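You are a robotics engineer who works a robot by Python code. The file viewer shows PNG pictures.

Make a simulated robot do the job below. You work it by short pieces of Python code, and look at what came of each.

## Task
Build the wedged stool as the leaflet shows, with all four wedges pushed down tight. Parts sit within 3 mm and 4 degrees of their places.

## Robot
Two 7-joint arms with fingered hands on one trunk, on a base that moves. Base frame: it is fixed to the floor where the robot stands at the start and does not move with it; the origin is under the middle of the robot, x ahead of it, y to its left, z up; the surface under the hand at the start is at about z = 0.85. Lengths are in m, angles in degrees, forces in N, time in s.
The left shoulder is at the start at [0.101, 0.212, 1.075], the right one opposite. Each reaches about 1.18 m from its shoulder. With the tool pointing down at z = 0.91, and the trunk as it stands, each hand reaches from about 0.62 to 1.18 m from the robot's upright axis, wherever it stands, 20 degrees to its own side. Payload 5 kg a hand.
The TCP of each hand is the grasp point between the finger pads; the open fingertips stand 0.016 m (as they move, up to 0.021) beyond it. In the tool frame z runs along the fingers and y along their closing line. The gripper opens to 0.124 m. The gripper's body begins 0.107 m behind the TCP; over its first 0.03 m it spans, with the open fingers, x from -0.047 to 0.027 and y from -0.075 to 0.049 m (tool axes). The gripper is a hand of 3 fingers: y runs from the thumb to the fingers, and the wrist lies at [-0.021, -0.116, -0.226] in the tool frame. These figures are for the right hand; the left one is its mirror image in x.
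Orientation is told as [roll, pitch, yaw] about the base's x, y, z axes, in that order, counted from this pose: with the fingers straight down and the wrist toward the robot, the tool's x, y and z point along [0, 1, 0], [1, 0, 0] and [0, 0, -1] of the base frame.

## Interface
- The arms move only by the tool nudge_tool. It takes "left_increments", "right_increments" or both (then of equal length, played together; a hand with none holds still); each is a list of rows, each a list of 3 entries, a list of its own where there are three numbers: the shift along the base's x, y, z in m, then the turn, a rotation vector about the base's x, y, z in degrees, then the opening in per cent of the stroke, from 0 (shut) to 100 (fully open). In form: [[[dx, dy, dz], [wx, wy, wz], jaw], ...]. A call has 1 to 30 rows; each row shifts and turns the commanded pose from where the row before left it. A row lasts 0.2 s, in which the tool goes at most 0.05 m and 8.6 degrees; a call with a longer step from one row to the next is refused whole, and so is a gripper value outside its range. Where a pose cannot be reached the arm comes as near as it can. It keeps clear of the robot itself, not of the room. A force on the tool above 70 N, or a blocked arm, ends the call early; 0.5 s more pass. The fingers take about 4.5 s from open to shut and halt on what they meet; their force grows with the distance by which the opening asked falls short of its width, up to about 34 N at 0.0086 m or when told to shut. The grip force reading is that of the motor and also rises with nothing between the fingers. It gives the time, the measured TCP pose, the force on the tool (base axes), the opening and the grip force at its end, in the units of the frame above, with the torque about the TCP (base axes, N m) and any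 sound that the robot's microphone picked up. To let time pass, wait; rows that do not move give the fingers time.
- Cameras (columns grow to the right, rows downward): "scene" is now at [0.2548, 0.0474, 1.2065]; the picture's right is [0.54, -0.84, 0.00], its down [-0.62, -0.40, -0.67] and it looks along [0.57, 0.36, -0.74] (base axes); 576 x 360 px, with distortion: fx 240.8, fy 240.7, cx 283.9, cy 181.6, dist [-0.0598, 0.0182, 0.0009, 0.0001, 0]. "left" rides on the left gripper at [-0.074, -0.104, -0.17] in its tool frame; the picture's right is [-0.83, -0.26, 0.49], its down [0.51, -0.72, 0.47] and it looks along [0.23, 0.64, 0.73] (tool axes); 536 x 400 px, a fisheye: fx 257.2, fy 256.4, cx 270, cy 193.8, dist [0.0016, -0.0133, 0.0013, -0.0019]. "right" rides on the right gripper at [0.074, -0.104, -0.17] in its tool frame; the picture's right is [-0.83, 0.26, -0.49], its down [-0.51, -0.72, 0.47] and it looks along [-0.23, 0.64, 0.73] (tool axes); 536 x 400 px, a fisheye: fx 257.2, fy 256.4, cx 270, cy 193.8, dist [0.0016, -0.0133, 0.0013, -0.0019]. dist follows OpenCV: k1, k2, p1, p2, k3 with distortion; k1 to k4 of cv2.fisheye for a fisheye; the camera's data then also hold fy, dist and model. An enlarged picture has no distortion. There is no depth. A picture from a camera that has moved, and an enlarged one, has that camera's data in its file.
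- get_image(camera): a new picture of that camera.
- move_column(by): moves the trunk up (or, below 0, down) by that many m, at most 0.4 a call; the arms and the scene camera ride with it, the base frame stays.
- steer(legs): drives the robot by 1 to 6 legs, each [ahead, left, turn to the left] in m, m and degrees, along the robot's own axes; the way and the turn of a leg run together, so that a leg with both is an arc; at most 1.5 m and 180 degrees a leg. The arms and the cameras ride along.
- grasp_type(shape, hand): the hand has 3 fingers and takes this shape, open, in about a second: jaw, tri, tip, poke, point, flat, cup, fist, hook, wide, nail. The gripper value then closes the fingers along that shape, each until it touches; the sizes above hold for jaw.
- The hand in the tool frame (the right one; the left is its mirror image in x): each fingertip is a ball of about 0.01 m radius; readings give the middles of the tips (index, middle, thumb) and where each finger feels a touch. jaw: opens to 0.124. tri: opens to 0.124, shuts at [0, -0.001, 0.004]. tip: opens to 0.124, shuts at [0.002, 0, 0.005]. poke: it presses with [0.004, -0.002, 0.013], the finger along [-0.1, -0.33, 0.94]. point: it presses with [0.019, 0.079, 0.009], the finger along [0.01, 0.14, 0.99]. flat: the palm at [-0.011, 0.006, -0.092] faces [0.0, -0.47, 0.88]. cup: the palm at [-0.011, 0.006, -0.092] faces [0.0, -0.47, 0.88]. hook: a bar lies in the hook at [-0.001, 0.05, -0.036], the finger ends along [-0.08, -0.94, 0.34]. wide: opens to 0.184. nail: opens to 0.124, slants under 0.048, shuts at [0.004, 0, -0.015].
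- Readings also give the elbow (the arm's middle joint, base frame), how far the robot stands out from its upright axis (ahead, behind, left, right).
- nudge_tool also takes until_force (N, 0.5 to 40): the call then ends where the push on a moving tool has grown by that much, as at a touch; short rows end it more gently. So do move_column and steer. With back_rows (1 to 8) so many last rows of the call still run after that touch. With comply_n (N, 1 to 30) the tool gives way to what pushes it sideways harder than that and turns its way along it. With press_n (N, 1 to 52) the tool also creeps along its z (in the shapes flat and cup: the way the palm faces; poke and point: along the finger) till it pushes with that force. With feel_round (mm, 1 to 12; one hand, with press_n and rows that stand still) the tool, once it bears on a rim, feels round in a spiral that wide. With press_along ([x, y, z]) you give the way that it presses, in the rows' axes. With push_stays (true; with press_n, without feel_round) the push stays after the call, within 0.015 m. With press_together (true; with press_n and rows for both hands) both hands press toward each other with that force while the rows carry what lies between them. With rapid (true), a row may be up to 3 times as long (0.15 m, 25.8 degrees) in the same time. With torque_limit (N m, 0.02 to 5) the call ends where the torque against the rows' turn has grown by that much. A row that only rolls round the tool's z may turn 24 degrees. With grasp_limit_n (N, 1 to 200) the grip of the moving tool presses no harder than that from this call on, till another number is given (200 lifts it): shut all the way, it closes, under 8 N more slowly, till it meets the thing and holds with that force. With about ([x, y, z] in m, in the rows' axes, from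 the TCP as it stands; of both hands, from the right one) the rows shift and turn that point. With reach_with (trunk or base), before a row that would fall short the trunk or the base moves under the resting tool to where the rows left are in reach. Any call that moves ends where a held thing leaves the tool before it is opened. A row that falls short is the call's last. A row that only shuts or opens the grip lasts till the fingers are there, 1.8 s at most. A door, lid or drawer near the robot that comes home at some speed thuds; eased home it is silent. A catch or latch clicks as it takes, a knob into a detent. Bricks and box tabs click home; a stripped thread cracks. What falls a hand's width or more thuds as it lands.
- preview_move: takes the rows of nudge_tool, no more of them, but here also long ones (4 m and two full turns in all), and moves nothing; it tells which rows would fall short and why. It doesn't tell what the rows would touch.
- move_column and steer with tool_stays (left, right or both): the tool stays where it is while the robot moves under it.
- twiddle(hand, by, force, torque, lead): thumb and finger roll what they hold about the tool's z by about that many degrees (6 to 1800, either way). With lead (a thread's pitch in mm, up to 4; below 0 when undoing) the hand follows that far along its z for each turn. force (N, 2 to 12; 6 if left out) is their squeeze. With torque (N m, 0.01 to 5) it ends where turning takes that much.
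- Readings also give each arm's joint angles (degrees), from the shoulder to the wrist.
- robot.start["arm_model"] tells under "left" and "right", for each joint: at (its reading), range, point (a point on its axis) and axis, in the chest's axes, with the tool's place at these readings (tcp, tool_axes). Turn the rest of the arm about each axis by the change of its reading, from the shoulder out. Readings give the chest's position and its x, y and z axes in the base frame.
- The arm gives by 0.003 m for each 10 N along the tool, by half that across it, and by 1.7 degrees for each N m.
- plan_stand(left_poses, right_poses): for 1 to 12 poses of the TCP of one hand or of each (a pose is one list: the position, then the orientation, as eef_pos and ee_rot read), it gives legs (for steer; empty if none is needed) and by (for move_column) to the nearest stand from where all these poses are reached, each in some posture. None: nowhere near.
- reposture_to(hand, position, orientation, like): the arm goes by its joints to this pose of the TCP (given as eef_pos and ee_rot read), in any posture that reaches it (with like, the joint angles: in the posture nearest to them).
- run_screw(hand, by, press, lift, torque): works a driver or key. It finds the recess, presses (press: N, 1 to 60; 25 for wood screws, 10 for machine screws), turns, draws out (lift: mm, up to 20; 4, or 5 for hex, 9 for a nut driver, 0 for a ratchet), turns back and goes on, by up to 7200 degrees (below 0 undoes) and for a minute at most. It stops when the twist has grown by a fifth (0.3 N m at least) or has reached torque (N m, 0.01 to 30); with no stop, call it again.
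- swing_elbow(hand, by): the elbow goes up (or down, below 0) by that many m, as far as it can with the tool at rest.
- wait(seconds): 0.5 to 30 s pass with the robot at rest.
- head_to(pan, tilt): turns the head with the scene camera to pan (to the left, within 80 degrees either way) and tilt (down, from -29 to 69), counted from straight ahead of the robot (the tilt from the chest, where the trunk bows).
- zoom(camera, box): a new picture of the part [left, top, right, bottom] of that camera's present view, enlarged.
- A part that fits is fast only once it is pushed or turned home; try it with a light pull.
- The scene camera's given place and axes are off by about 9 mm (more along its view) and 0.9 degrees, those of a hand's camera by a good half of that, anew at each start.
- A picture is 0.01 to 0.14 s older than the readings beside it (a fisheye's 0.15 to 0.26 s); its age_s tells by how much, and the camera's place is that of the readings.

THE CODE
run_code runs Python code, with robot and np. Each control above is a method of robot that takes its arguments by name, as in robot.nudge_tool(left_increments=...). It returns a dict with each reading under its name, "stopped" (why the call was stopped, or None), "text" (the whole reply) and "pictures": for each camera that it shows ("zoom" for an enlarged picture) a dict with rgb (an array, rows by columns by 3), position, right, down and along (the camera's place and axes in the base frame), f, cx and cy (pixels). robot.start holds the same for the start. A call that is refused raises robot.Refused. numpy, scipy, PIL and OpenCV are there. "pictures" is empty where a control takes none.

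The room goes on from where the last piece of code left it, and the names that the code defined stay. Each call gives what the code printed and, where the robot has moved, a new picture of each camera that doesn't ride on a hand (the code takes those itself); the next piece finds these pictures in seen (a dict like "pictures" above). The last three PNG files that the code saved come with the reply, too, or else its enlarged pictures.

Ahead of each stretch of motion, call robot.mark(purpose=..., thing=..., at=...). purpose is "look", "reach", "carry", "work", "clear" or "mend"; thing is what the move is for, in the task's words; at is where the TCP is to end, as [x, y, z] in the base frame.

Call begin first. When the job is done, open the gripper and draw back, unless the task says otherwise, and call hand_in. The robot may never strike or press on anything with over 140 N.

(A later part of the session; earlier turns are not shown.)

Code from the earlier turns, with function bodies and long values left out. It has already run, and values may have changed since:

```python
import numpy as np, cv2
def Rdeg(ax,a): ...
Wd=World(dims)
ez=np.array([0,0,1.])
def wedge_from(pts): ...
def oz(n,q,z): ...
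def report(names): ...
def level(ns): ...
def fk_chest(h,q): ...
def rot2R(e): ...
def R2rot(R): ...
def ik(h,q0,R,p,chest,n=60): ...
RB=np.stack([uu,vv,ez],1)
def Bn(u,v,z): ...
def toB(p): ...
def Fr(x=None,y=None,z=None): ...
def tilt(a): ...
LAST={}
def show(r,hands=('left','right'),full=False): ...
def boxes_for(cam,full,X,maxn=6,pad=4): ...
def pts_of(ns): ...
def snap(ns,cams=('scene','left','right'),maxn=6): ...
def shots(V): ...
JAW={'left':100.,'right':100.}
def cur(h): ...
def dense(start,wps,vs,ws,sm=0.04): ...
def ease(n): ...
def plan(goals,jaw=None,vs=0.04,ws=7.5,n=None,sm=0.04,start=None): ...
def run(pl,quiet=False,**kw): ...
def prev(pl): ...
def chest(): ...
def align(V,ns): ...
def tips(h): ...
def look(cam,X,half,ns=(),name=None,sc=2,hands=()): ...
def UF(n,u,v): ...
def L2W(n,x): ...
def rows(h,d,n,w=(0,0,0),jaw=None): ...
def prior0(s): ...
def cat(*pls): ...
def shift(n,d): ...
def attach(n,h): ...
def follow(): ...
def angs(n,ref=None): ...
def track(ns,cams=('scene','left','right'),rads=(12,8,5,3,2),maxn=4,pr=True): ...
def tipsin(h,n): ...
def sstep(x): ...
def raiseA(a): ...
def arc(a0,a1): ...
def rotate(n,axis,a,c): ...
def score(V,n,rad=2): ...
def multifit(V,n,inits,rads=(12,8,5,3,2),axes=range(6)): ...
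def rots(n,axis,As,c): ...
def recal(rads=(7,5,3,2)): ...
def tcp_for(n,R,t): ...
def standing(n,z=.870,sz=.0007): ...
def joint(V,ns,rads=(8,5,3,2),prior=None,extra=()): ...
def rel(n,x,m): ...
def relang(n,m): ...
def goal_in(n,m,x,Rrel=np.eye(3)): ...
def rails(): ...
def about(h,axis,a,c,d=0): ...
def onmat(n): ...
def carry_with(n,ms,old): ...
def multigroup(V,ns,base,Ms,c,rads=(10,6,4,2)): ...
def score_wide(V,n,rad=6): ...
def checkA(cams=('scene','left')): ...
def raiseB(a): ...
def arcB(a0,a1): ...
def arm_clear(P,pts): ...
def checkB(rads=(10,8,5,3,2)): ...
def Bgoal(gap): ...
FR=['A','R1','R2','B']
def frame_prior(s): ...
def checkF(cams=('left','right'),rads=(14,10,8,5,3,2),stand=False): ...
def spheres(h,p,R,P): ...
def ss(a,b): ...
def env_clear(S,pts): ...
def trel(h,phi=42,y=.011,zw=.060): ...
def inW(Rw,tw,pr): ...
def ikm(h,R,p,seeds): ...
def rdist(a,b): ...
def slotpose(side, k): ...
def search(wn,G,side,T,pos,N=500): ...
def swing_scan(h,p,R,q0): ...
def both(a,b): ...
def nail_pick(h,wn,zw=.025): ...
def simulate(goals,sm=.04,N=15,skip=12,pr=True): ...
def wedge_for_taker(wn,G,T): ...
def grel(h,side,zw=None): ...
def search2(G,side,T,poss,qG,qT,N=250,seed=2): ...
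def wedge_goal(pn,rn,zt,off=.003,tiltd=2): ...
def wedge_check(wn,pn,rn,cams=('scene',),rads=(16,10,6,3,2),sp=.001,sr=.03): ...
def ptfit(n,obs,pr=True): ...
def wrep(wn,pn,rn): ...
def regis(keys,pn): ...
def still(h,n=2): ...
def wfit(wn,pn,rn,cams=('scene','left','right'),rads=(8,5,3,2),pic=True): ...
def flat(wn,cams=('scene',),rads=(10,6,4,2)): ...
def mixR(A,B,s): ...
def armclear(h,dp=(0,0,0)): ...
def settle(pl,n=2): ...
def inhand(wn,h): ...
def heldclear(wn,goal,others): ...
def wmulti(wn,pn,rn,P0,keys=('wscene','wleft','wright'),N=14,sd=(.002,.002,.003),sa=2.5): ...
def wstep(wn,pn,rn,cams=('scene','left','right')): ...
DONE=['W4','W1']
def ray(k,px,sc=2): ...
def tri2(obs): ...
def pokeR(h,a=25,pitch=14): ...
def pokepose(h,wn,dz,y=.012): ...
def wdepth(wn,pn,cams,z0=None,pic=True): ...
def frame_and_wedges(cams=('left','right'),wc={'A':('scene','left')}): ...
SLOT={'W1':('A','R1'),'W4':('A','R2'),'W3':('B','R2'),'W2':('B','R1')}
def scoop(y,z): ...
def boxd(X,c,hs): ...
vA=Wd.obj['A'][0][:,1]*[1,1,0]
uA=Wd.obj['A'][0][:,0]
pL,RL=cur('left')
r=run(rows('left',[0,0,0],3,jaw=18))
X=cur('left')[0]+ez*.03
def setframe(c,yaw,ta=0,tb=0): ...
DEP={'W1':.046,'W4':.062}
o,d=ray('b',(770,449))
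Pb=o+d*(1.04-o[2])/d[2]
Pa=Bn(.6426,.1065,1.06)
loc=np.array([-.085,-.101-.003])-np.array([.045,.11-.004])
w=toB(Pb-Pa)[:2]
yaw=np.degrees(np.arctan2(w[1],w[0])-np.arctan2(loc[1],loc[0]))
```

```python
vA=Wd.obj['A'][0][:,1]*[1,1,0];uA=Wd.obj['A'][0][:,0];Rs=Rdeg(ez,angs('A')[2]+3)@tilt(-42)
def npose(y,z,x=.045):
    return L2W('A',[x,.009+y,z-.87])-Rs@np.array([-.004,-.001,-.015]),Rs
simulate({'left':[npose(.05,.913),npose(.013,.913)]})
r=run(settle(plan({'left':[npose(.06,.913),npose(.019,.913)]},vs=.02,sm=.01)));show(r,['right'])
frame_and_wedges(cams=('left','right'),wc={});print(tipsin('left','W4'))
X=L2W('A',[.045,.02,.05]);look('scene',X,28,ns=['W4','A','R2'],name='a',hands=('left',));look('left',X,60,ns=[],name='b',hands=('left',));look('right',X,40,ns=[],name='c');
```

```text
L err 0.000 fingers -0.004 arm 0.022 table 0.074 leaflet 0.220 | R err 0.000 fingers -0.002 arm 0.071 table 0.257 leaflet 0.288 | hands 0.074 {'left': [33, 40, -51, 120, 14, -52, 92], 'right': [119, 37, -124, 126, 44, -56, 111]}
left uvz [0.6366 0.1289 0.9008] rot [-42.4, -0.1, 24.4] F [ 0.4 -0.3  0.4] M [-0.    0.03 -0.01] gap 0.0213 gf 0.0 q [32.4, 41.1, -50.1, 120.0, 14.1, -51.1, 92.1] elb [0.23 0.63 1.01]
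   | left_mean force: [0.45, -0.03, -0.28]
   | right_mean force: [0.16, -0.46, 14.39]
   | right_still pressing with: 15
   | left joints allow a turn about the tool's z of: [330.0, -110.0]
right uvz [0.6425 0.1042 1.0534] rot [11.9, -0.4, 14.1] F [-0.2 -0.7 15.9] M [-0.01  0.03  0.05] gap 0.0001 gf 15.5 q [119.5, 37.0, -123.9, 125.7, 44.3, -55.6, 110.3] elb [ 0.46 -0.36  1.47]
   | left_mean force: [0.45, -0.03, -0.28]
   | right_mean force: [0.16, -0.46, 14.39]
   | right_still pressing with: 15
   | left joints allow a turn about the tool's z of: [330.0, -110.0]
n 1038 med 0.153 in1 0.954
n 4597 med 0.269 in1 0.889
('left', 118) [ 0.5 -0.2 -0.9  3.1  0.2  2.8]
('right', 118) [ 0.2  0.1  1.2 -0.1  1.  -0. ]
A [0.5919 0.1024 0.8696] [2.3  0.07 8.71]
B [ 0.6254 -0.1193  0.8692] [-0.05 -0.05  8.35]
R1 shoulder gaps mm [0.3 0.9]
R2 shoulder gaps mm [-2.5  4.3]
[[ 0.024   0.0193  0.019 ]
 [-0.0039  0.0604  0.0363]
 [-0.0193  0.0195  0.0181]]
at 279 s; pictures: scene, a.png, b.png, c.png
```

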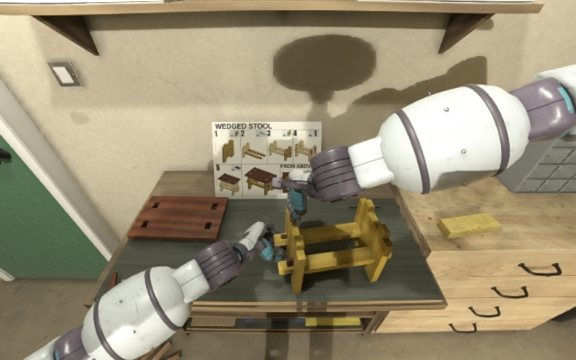

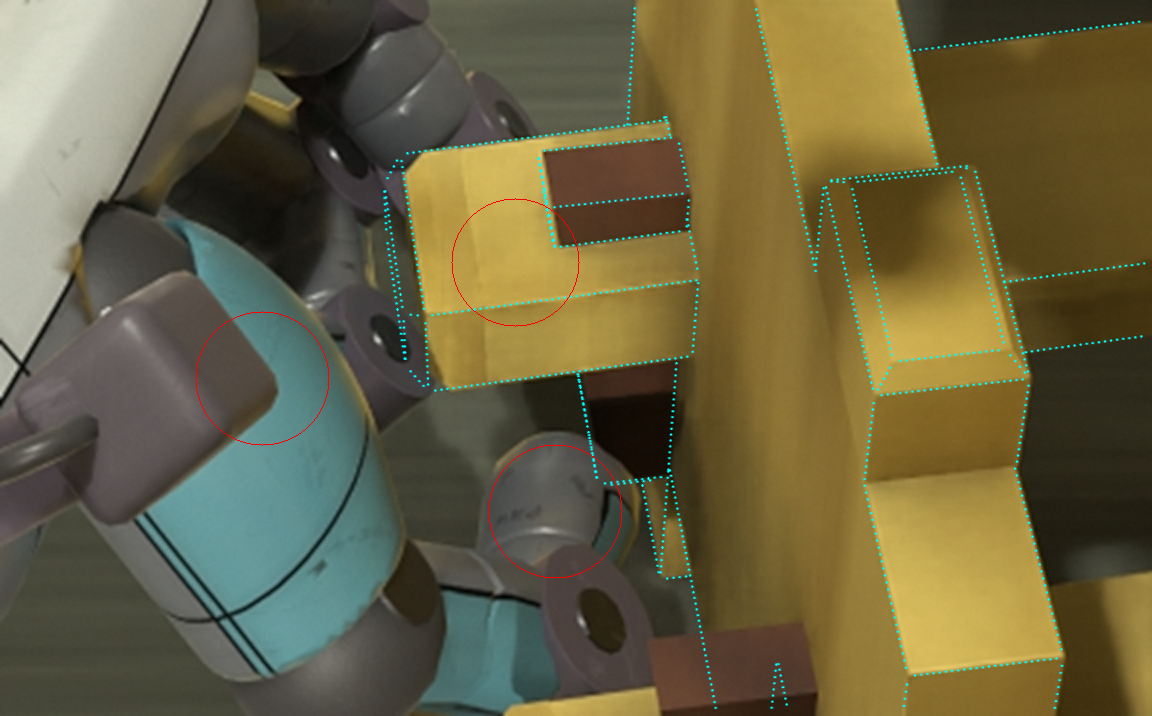

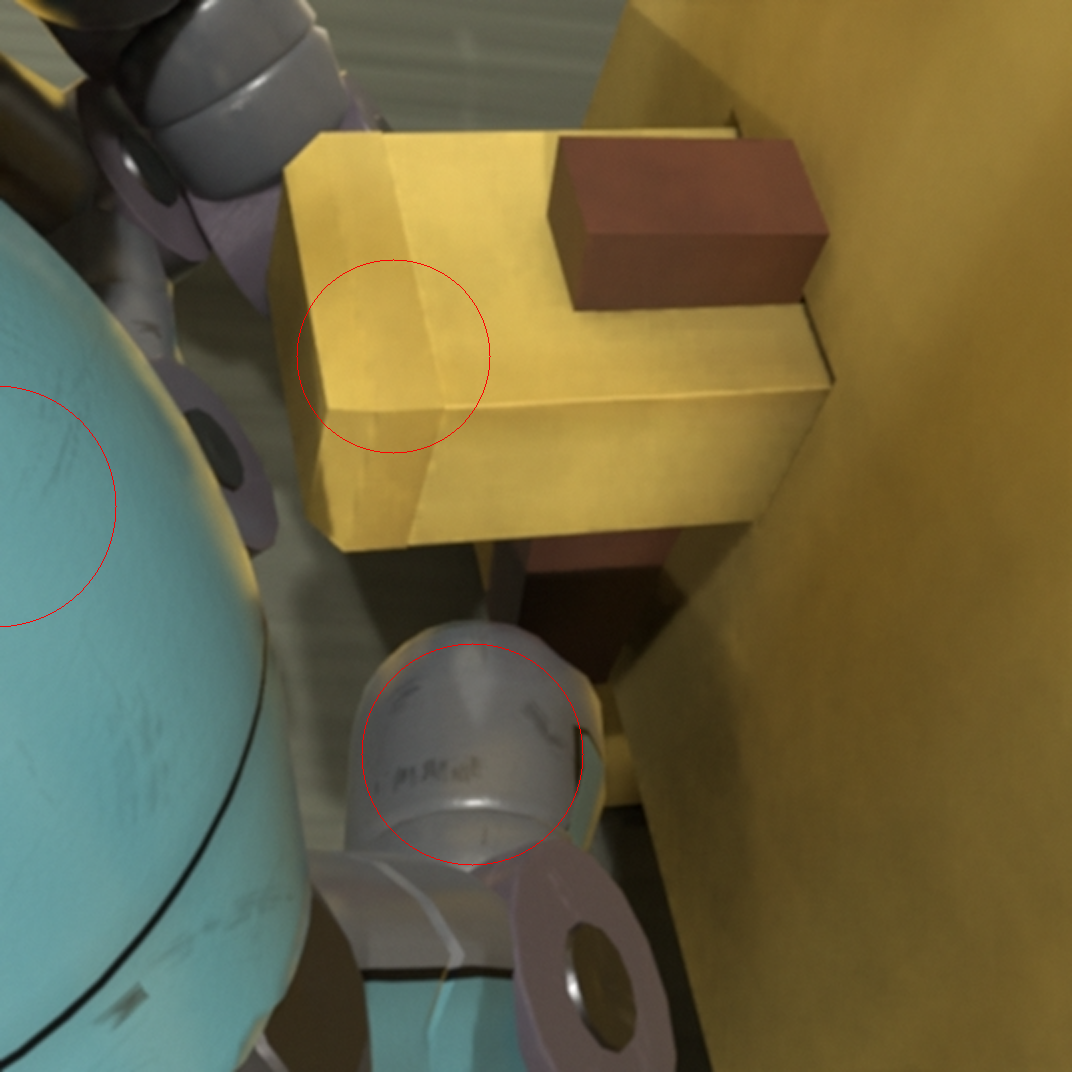

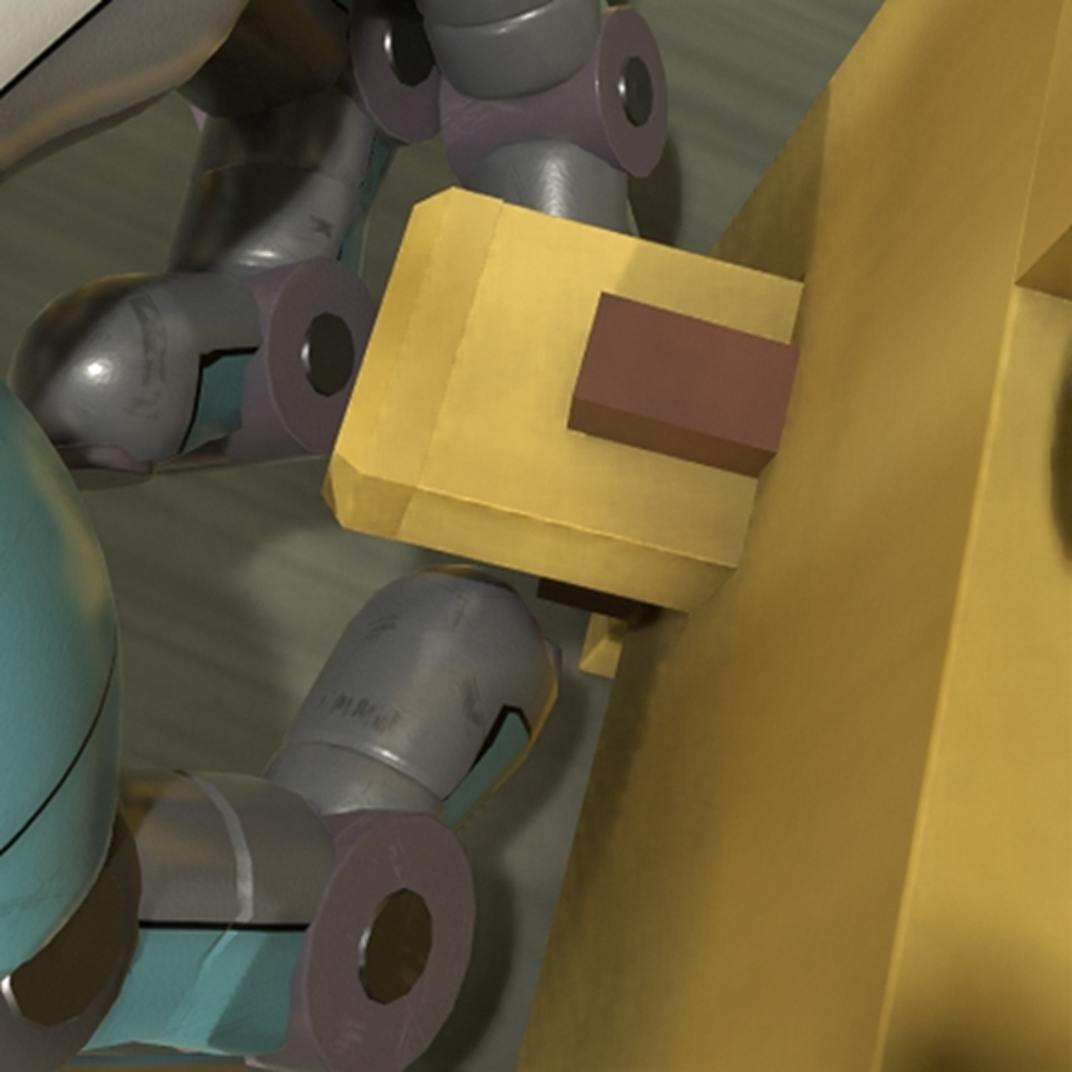

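```python
shift('R2',-vA*.003)
r=run(rows('left',-vA*.008-uA*.002+ez*.001,6),until_force=2);print(tipsin('left','W4'))
r=run(rows('left',[0,0,0],3,jaw=0),grasp_limit_n=10);print(tipsin('left','W4'))
look('scene',X,28,ns=['W4','A','R2'],name='a',hands=('left',));look('left',X,60,ns=[],name='b',hands=('left',));look('right',X,40,ns=[],name='c');
```

```text
STOPPED: stopped in row 6 (left hand): the force on the tool changed by as much as was asked; the commanded pose now lies on the row's line, as far along as the tool got
left uvz [0.6347 0.1215 0.9016] rot [-42.3, -0.2, 24.4] F [-0.2  0.4 -0.3] M [ 0.    0.01 -0.04] gap 0.0219 gf 0.0 q [32.4, 40.2, -50.3, 120.1, 13.6, -52.0, 92.0] elb [0.23 0.62 1.01]
   | left_touch: [-, -, [-0.0093, -0.0162, -0.0068]]
   | right_still pressing with: 15
   | left joints allow a turn about the tool's z of: [330.0, -110.0]
   | stopped in row 6 (left hand): the force on the tool changed by as much as was asked; the commanded pose now lies on the row's line, as far along as the tool got
[[ 0.0209  0.0122  0.0201]
 [-0.007   0.0533  0.0374]
 [-0.0215  0.0135  0.019 ]]
left uvz [0.6349 0.1219 0.9014] rot [-42.3, -0.2, 24.4] F [1.5 2.6 0. ] M [-0.02 -0.05  0.04] gap 0.0042 gf 10.2 q [32.4, 40.2, -50.2, 120.1, 13.5, -52.0, 92.1] elb [0.23 0.62 1.01]
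   | left_mean force: [0.41, 1.73, 0.16]
   | left_touch: [[-0.0047, 0.0036, -0.01], -, [-0.0042, -0.0058, -0.0166]]
   | right_mean force: [-0.3, -1.06, 14.93]
   | right_still pressing with: 15
   | left joints allow a turn about the tool's z of: [330.0, -110.0]
[[ 0.0117  0.0113  0.0205]
 [-0.008   0.0608  0.0443]
 [-0.0145  0.0143  0.0206]]
at 283 s; pictures: scene, a.png, b.png, c.png
```

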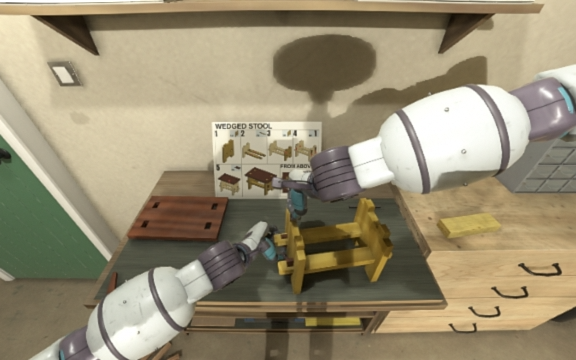

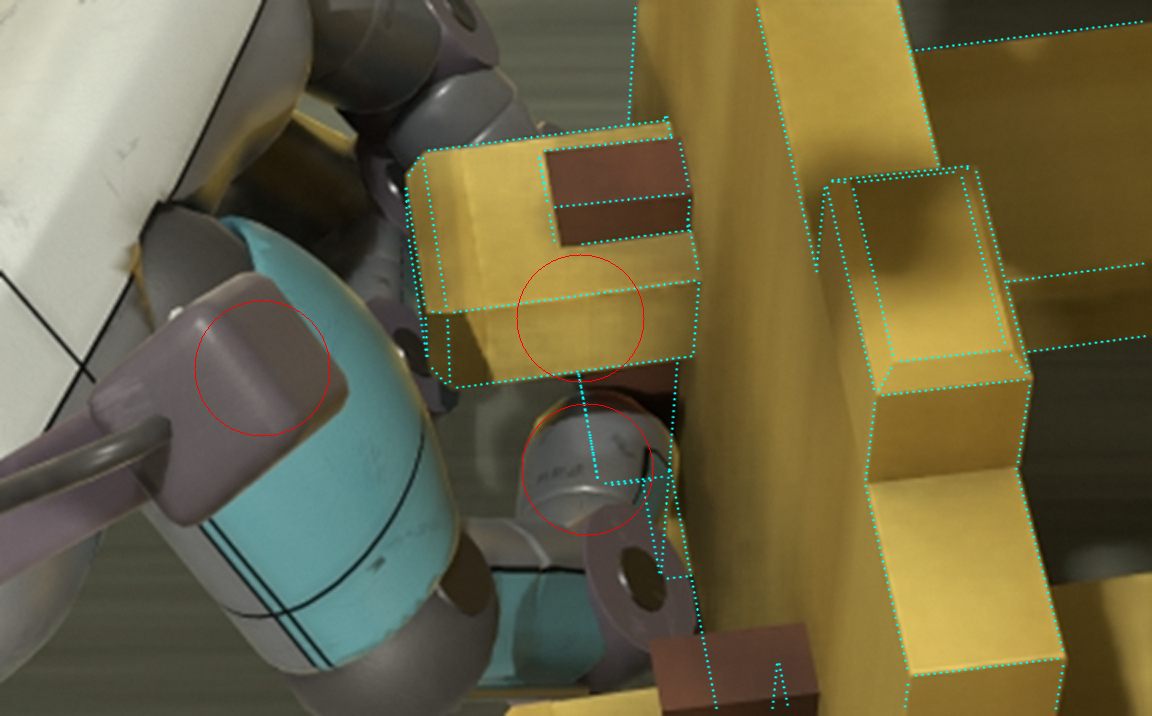

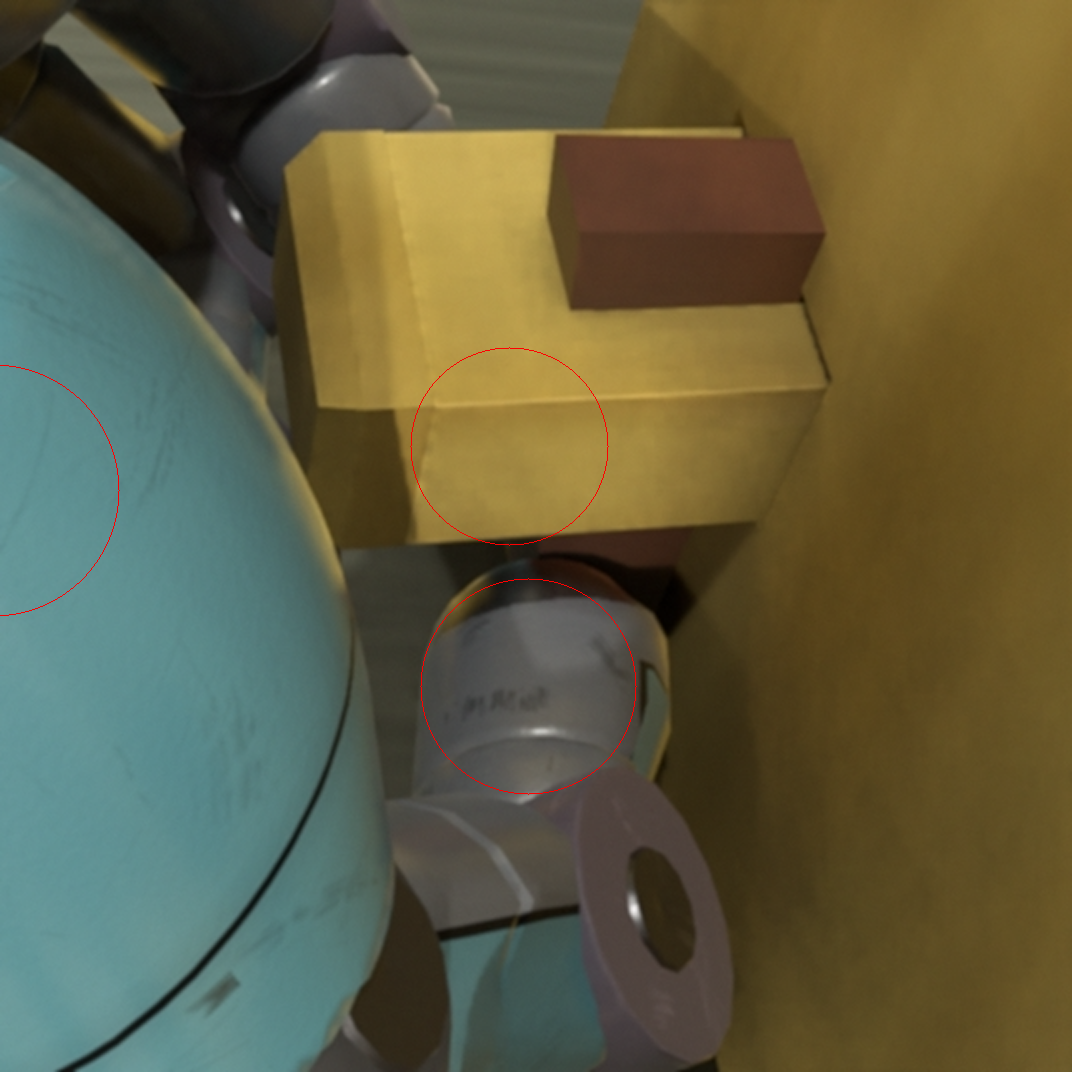

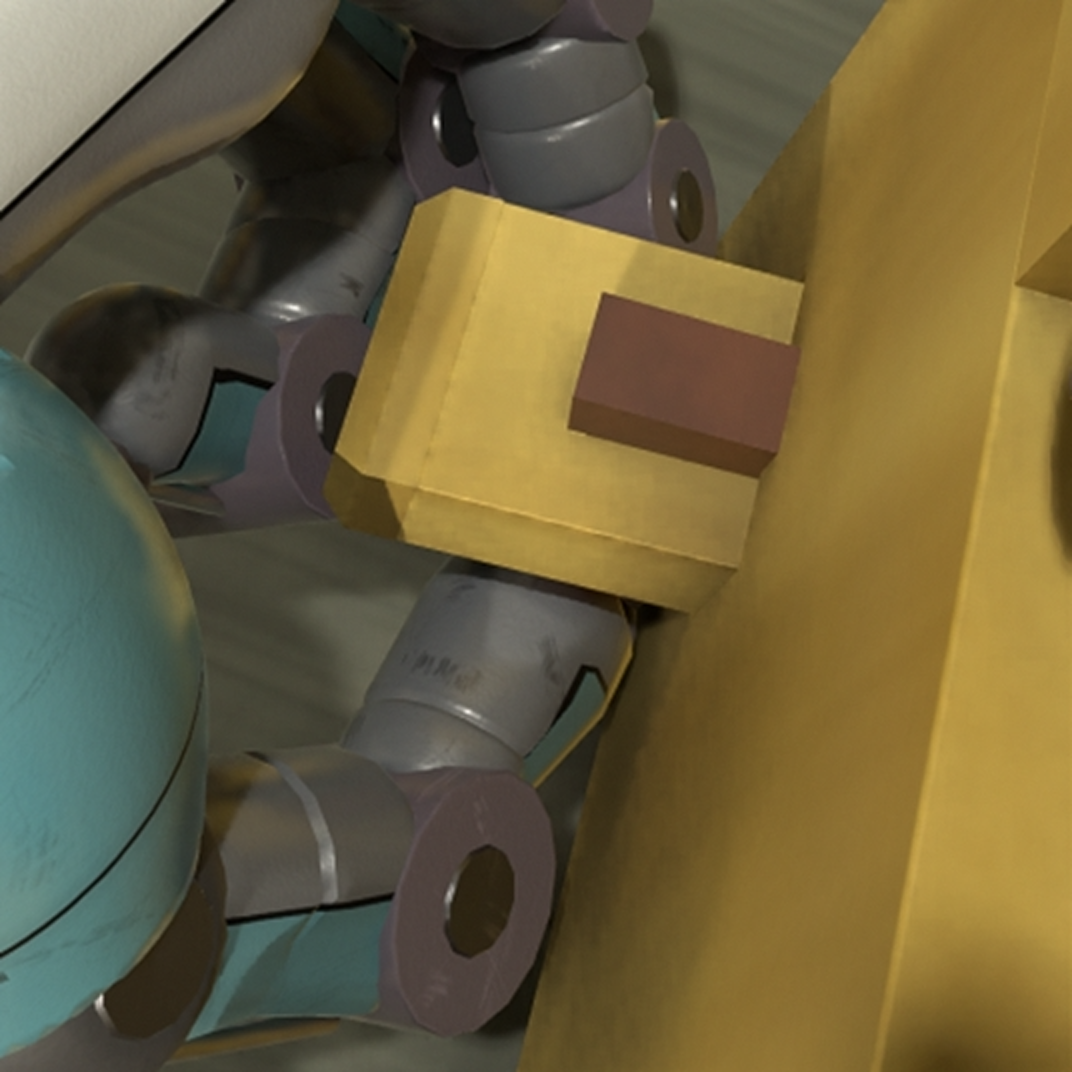

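```python
for i in range(3):
    r=run(rows('left',ez*.004-vA*.00015,3))
print(tipsin('left','W4'));show(r,['right'])
look('scene',X,28,ns=['W4','A','R2'],name='a',hands=('left',));look('left',X+ez*.02,60,ns=[],name='b',hands=('left',));
```

```text
left uvz [0.6355 0.1217 0.9028] rot [-42.2, 0.0, 24.5] F [-0.2  4.  -4.7] M [-0.08  0.01  0.03] gap 0.0035 gf 9.7 q [32.4, 40.2, -50.2, 120.2, 13.7, -52.3, 92.0] elb [0.23 0.62 1.01]
   | left_touch: [[-0.0055, 0.0041, -0.0101], -, [-0.0039, -0.0067, -0.016]]
   | right_still pressing with: 15
   | left joints allow a turn about the tool's z of: [330.0, -110.0]
left uvz [0.6347 0.1213 0.9075] rot [-42.2, 0.0, 24.5] F [ 0.4  3.6 -5.4] M [-0.04 -0.03  0.04] gap 0.0035 gf 10.3 q [32.6, 40.2, -50.0, 120.5, 14.0, -52.7, 92.0] elb [0.23 0.62 1.01]
   | left_touch: [[-0.0061, 0.0036, -0.01], -, [-0.003, -0.0056, -0.0156]]
   | right_still pressing with: 15
   | left joints allow a turn about the tool's z of: [340.0, -110.0]
left uvz [0.6342 0.1214 0.9121] rot [-42.2, 0.0, 24.5] F [ 1.1  3.5 -6.3] M [-0.03  0.03  0.04] gap 0.0032 gf 10.3 q [32.8, 40.3, -49.9, 120.9, 14.2, -53.1, 92.0] elb [0.23 0.62 1.01]
   | left_touch: [[-0.0059, 0.0043, -0.0093], -, [-0.0032, -0.0058, -0.0165]]
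   | right_still pressing with: 15
   | left joints allow a turn about the tool's z of: [340.0, -110.0]
[[ 0.011   0.0113  0.0312]
 [-0.0061  0.0643  0.0586]
 [-0.0152  0.0145  0.0304]]
right uvz [0.6427 0.1038 1.0534] rot [12.0, -0.4, 14.1] F [-1.4 -1.5 16.3] M [-0.    0.04  0.02] gap 0.0001 gf 14.8 q [119.5, 37.1, -123.9, 125.7, 44.3, -55.6, 110.3] elb [ 0.46 -0.36  1.47]
   | left_touch: [[-0.0059, 0.0043, -0.0093], -, [-0.0032, -0.0058, -0.0165]]
   | right_still pressing with: 15
   | left joints allow a turn about the tool's z of: [340.0, -110.0]
at 285 s; pictures: scene, a.png, b.png
```

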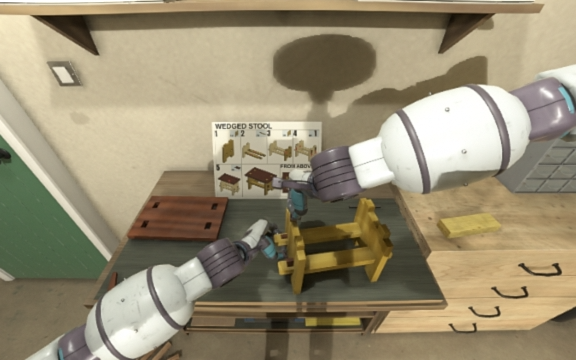

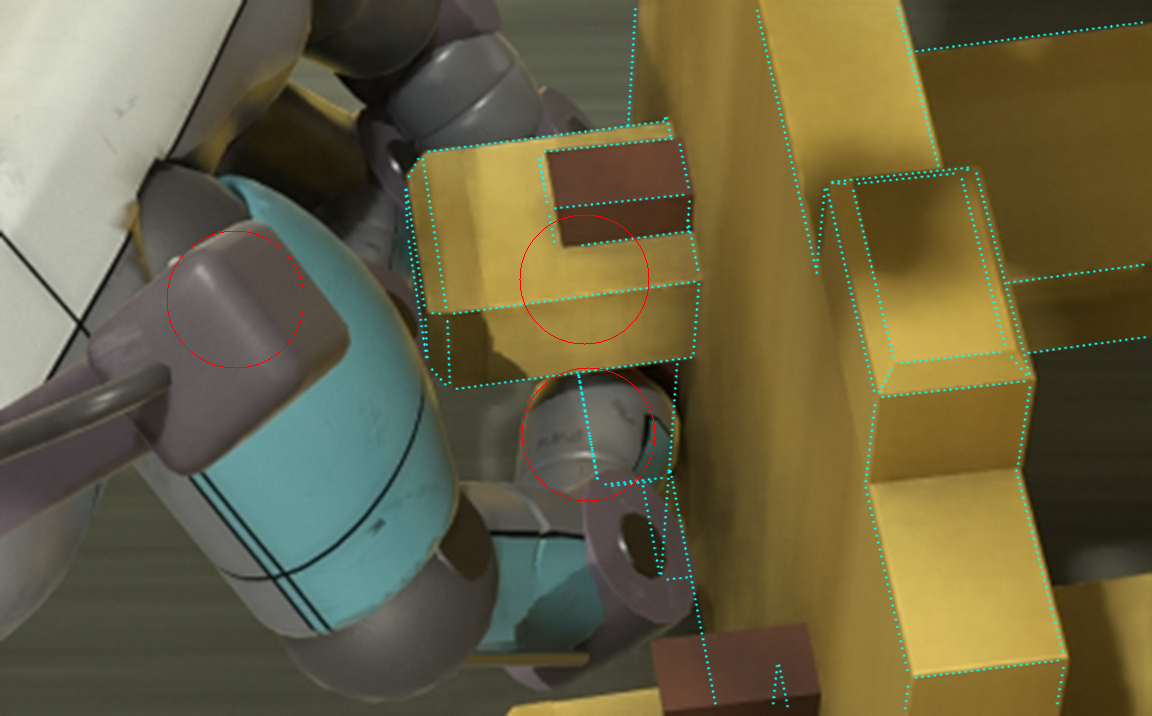

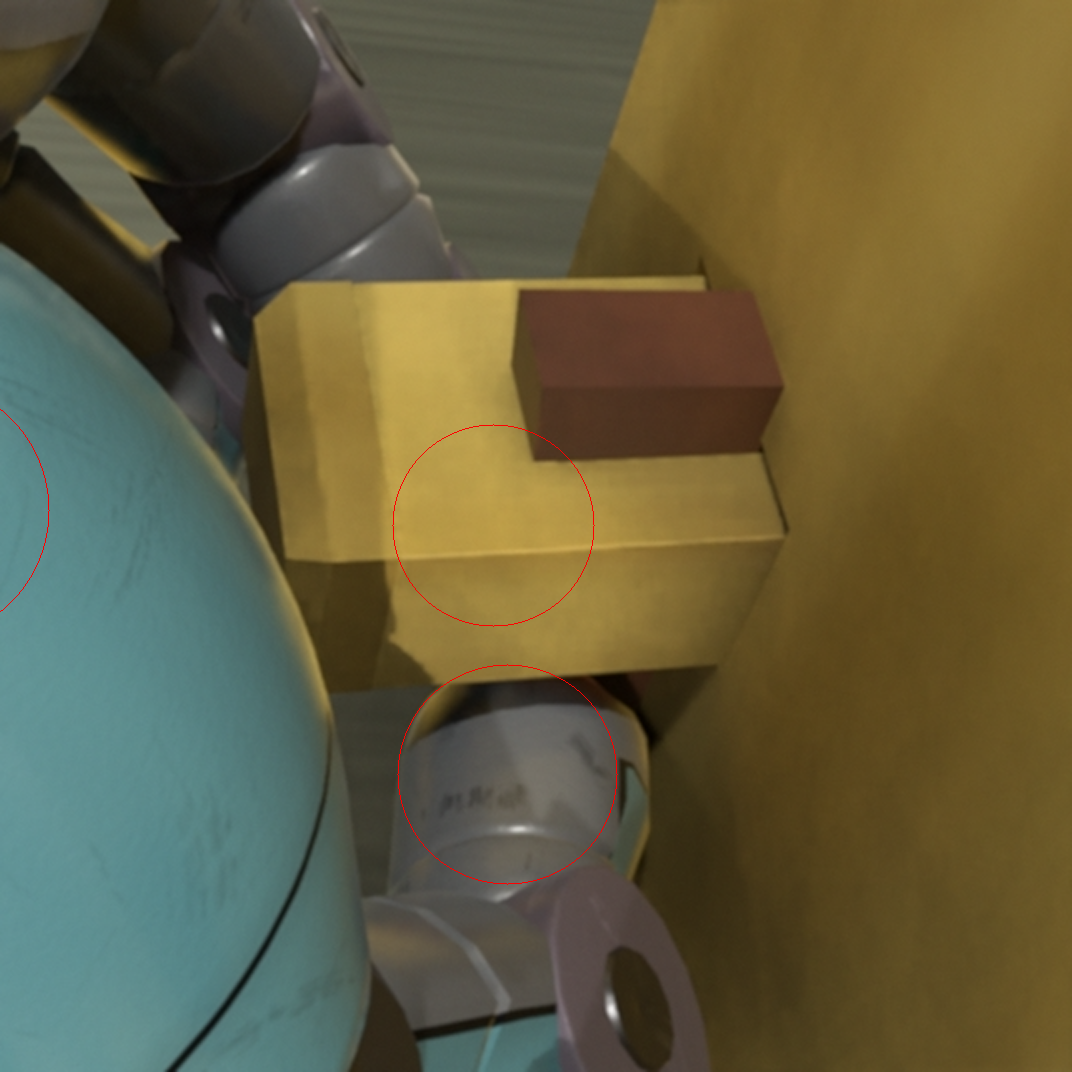

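```python
r=run(rows('right',[0,0,0],4),press_n=25,press_along=[0,0,-1],push_stays=True)
r=run(rows('left',[0,0,0],3,jaw=0),grasp_limit_n=25);print(tipsin('left','W4'))
for i in range(2):
    r=run(cat(rows('left',ez*.002,1),still('left')))
print(tipsin('left','W4'));show(r,['right'])
look('scene',X,28,ns=['W4','A','R2'],name='a',hands=('left',));look('left',X+ez*.02,60,ns=[],name='b',hands=('left',));
```

```text
right uvz [0.6426 0.104  1.0531] rot [12.0, -0.4, 14.1] F [-1.6 -1.9 25.5] M [-0.07  0.11 -0.01] gap 0.0001 gf 14.8 q [119.3, 37.1, -123.8, 125.6, 44.3, -55.6, 110.2] elb [ 0.46 -0.36  1.47]
   | left_mean force: [1.51, 3.36, -5.66]
   | left_touch: [[-0.0058, 0.0048, -0.0099], -, [-0.0036, -0.0064, -0.0159]]
   | right_mean force: [-1.04, -2.88, 22.73]
   | right_still pressing with: 25
   | right_touch: [-, -, [-0.0001, -0.0051, -0.0122]]
   | right joints allow a turn about the tool's z of: [90.0, -360.0]
left uvz [0.635  0.1216 0.9112] rot [-42.4, -0.1, 24.5] F [ 0.8  3.8 -4.5] M [-0.06 -0.08  0.08] gap 0.0024 gf 25.6 q [32.8, 40.2, -49.9, 120.9, 14.2, -53.1, 92.0] elb [0.23 0.62 1.01]
   | left_mean force: [1.22, 3.84, -5.45]
   | left_touch: [[-0.0029, 0.0045, -0.0079], -, [-0.0016, -0.0061, -0.013]]
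   | right_mean force: [-1.18, -2.61, 24.81]
   | right_still pressing with: 25
   | right_touch: [-, -, [0.0009, -0.0051, -0.012]]
   | left joints allow a turn about the tool's z of: [340.0, -110.0]
[[ 0.0116  0.011   0.0288]
 [-0.0051  0.0638  0.0558]
 [-0.0138  0.015   0.0296]]
left uvz [0.6351 0.1217 0.9114] rot [-42.2, -0.1, 24.6] F [-0.5  4.  -8.2] M [-0.12 -0.04  0.08] gap 0.0016 gf 25.4 q [32.8, 40.2, -49.9, 120.9, 14.2, -53.2, 92.0] elb [0.23 0.62 1.01]
   | left_mean force: [-0.26, 4.21, -8.55]
   | left_touch: [[-0.0043, 0.0042, -0.0082], -, [-0.0007, -0.0063, -0.0121]]
   | right_mean force: [-0.99, -2.87, 24.2]
   | right_still pressing with: 25
   | right_touch: [-, -, [-0.0001, -0.005, -0.0117]]
   | left joints allow a turn about the tool's z of: [340.0, -110.0]
left uvz [0.6344 0.1213 0.9132] rot [-42.2, 0.0, 24.6] F [  0.7   3.2 -13.2] M [-0.08 -0.05  0.08] gap 0.0006 gf 24.8 q [32.8, 40.3, -49.8, 121.0, 14.3, -53.3, 91.9] elb [0.23 0.62 1.01]
   | left_mean force: [0.08, 2.6, -12.73]
   | left_touch: [[-0.0043, 0.0044, -0.0076], -, [-0.0005, -0.0061, -0.0129]]
   | right_mean force: [-1.88, -3.81, 24.31]
   | right_still pressing with: 25
   | right_touch: [-, -, [0.0005, -0.0049, -0.0121]]
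   | left joints allow a turn about the tool's z of: [340.0, -110.0]
[[ 0.011   0.0109  0.0308]
 [-0.0059  0.0634  0.0593]
 [-0.0147  0.0143  0.0302]]
right uvz [0.6427 0.1044 1.0513] rot [12.0, -0.4, 14.1] F [-2.2 -3.  22.8] M [-0.01  0.1   0.01] gap 0.0001 gf 15.0 q [119.4, 37.2, -123.7, 125.7, 44.2, -55.7, 110.2] elb [ 0.46 -0.36  1.47]
   | left_mean force: [0.08, 2.6, -12.73]
   | left_touch: [[-0.0043, 0.0044, -0.0076], -, [-0.0005, -0.0061, -0.0129]]
   | right_mean force: [-1.88, -3.81, 24.31]
   | right_still pressing with: 25
   | right_touch: [-, -, [0.0005, -0.0049, -0.0121]]
   | left joints allow a turn about the tool's z of: [340.0, -110.0]
at 288 s; pictures: scene, a.png, b.png
```

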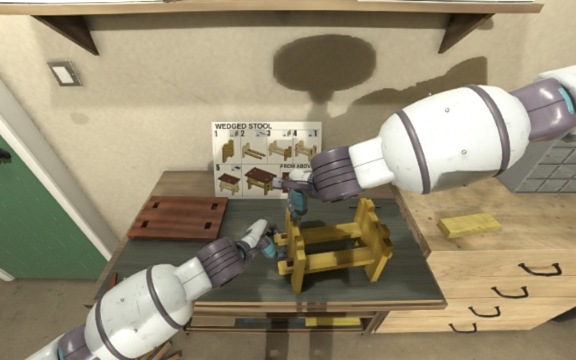

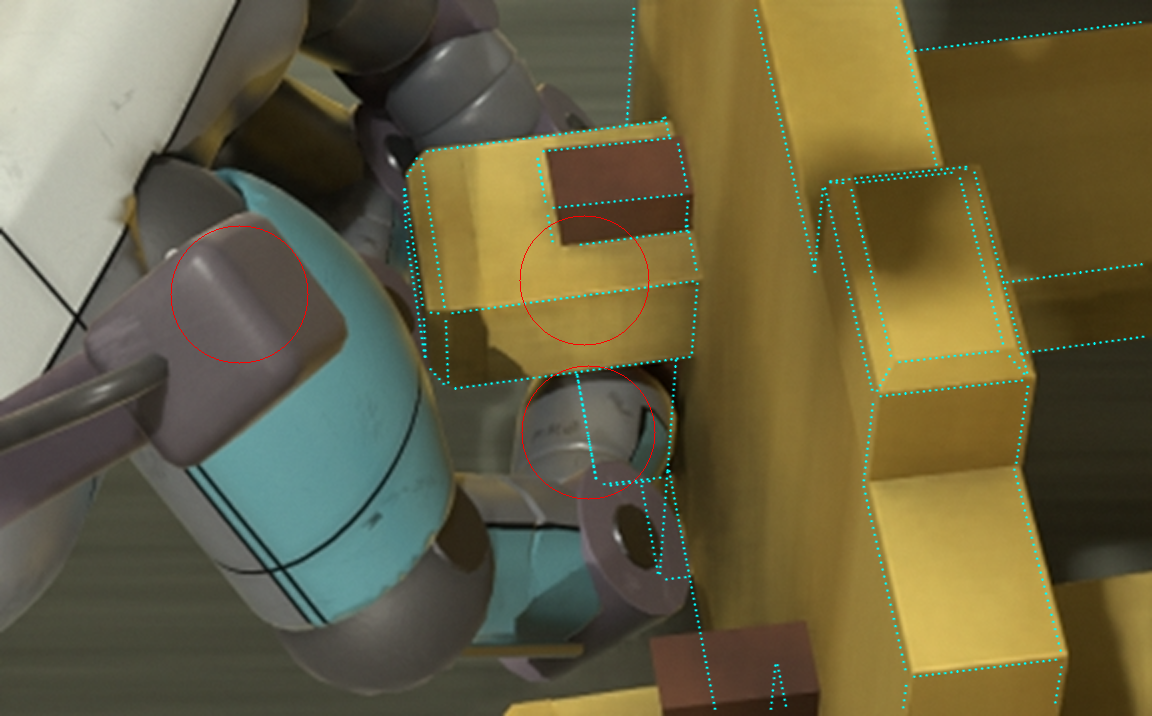

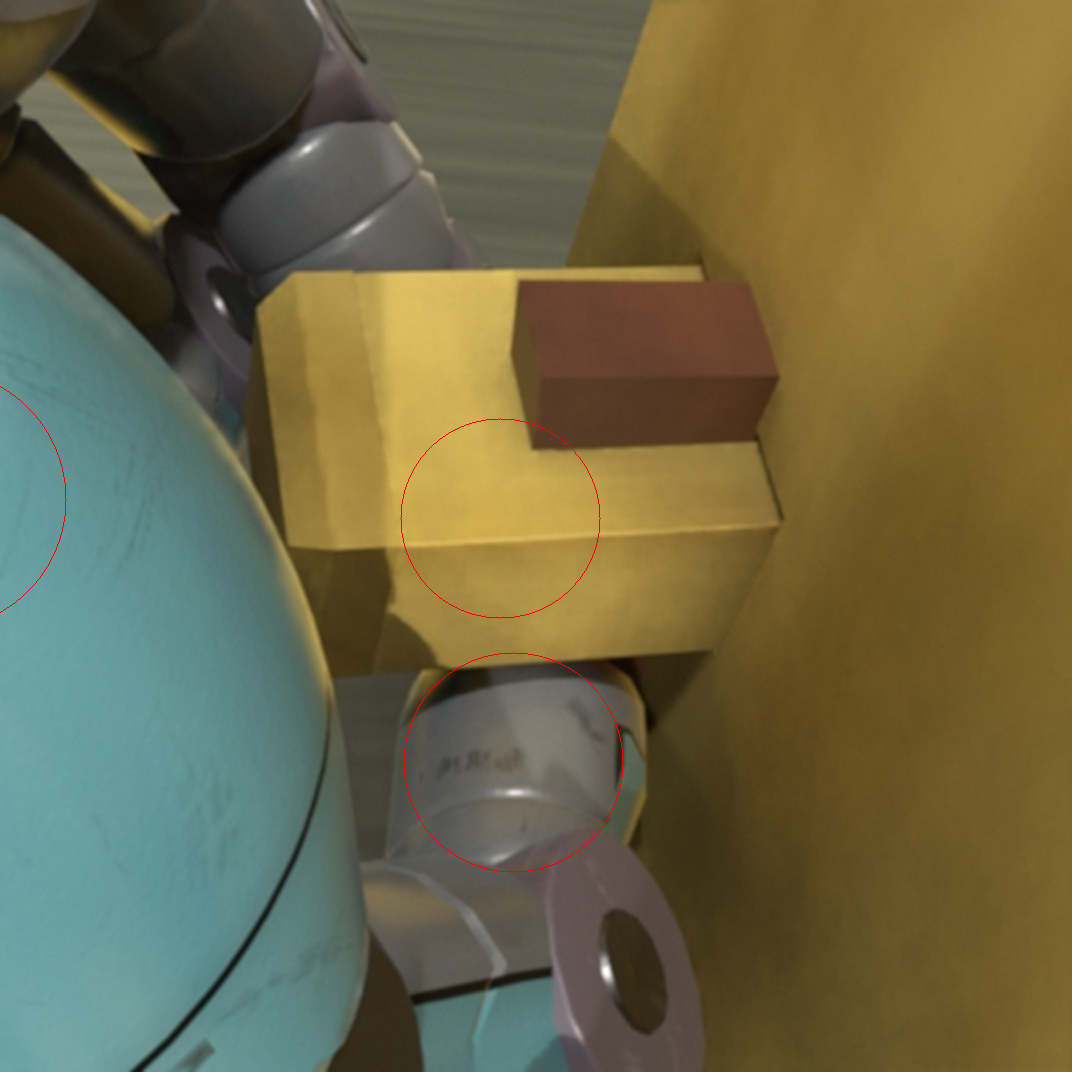

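```python
r=run(rows('left',[0,0,0],2,jaw=0),grasp_limit_n=34)
for i in range(3):
    r=run(cat(rows('left',ez*.0018,1),still('left')))
    if r['left_mean force'][2]>-9: break
print(tipsin('left','W4'));show(r,['right'])
look('scene',X,28,ns=['W4','A','R2'],name='a',hands=('left',));look('left',X+ez*.02,60,ns=[],name='b',hands=('left',));
```

```text
left uvz [0.6345 0.1215 0.9134] rot [-42.4, -0.1, 24.6] F [  1.4   2.7 -12.4] M [-0.08 -0.04  0.13] gap 0.0 gf 33.6 q [32.8, 40.3, -49.8, 121.0, 14.3, -53.3, 92.0] elb [0.23 0.62 1.01]
   | left_mean force: [0.64, 2.96, -13.75]
   | left_touch: [[-0.0036, 0.0044, -0.0075], -, [0.0005, -0.0058, -0.0118]]
   | right_mean force: [-1.46, -4.32, 23.57]
   | right_still pressing with: 25
   | right_touch: [-, -, [-0.0001, -0.005, -0.0117]]
   | left joints allow a turn about the tool's z of: [340.0, -110.0]
left uvz [0.6344 0.1215 0.9136] rot [-42.4, 0.0, 24.6] F [ -0.2   4.4 -16.2] M [-0.09 -0.06  0.1 ] gap 0.0 gf 33.7 q [32.8, 40.2, -49.8, 121.1, 14.3, -53.5, 92.0] elb [0.23 0.62 1.01]
   | left_mean force: [-0.82, 5.16, -15.63]
   | left_touch: [[-0.003, 0.0046, -0.0072], -, [-0.0004, -0.0058, -0.0117]]
   | right_mean force: [-1.21, -3.91, 23.81]
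   | right_still pressing with: 25
   | right_touch: [-, -, [0.0003, -0.0052, -0.0114]]
   | left joints allow a turn about the tool's z of: [340.0, -110.0]
left uvz [0.6347 0.1204 0.9138] rot [-42.2, 0.1, 24.5] F [  0.2   4.7 -19.3] M [-0.16 -0.1   0.13] gap 0.0 gf 34.3 q [32.8, 40.2, -49.7, 121.2, 14.4, -53.7, 91.9] elb [0.23 0.62 1.01]
   | left_mean force: [-0.19, 4.61, -20.05]
   | left_touch: [[-0.0024, 0.0037, -0.007], -, [0.0002, -0.0054, -0.0124]]
   | right_mean force: [-0.98, -4.19, 24.01]
   | right_still pressing with: 25
   | right_touch: [-, -, [0.0001, -0.0062, -0.0122]]
   | left joints allow a turn about the tool's z of: [340.0, -110.0]
left uvz [0.6347 0.1226 0.9132] rot [-42.2, 0.1, 24.7] F [  0.1   4.5 -21.9] M [-0.2  -0.08  0.13] gap 0.0 gf 33.7 q [32.9, 40.2, -49.7, 121.2, 14.4, -53.9, 91.9] elb [0.24 0.62 1.01]
   | left_mean force: [-0.5, 4.4, -21.02]
   | left_touch: [[-0.0033, 0.0042, -0.0074], -, [0.0007, -0.0057, -0.0121]]
   | right_mean force: [-0.61, -4.13, 24.18]
   | right_still pressing with: 25
   | right_touch: [-, -, [-0.0004, -0.0062, -0.0126]]
   | left joints allow a turn about the tool's z of: [340.0, -110.0]
[[ 0.0116  0.0112  0.0307]
 [-0.0055  0.0646  0.0593]
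 [-0.0122  0.0143  0.0307]]
right uvz [0.6448 0.1033 1.0522] rot [11.9, -0.4, 14.0] F [-1.3 -3.1 24.6] M [-0.04  0.12 -0.04] gap 0.0001 gf 15.3 q [119.4, 37.2, -123.7, 125.7, 44.3, -55.7, 110.1] elb [ 0.46 -0.36  1.47]
   | left_mean force: [-0.5, 4.4, -21.02]
   | left_touch: [[-0.0033, 0.0042, -0.0074], -, [0.0007, -0.0057, -0.0121]]
   | right_mean force: [-0.61, -4.13, 24.18]
   | right_still pressing with: 25
   | right_touch: [-, -, [-0.0004, -0.0062, -0.0126]]
   | left joints allow a turn about the tool's z of: [340.0, -110.0]
at 291 s; pictures: scene, a.png, b.png
```

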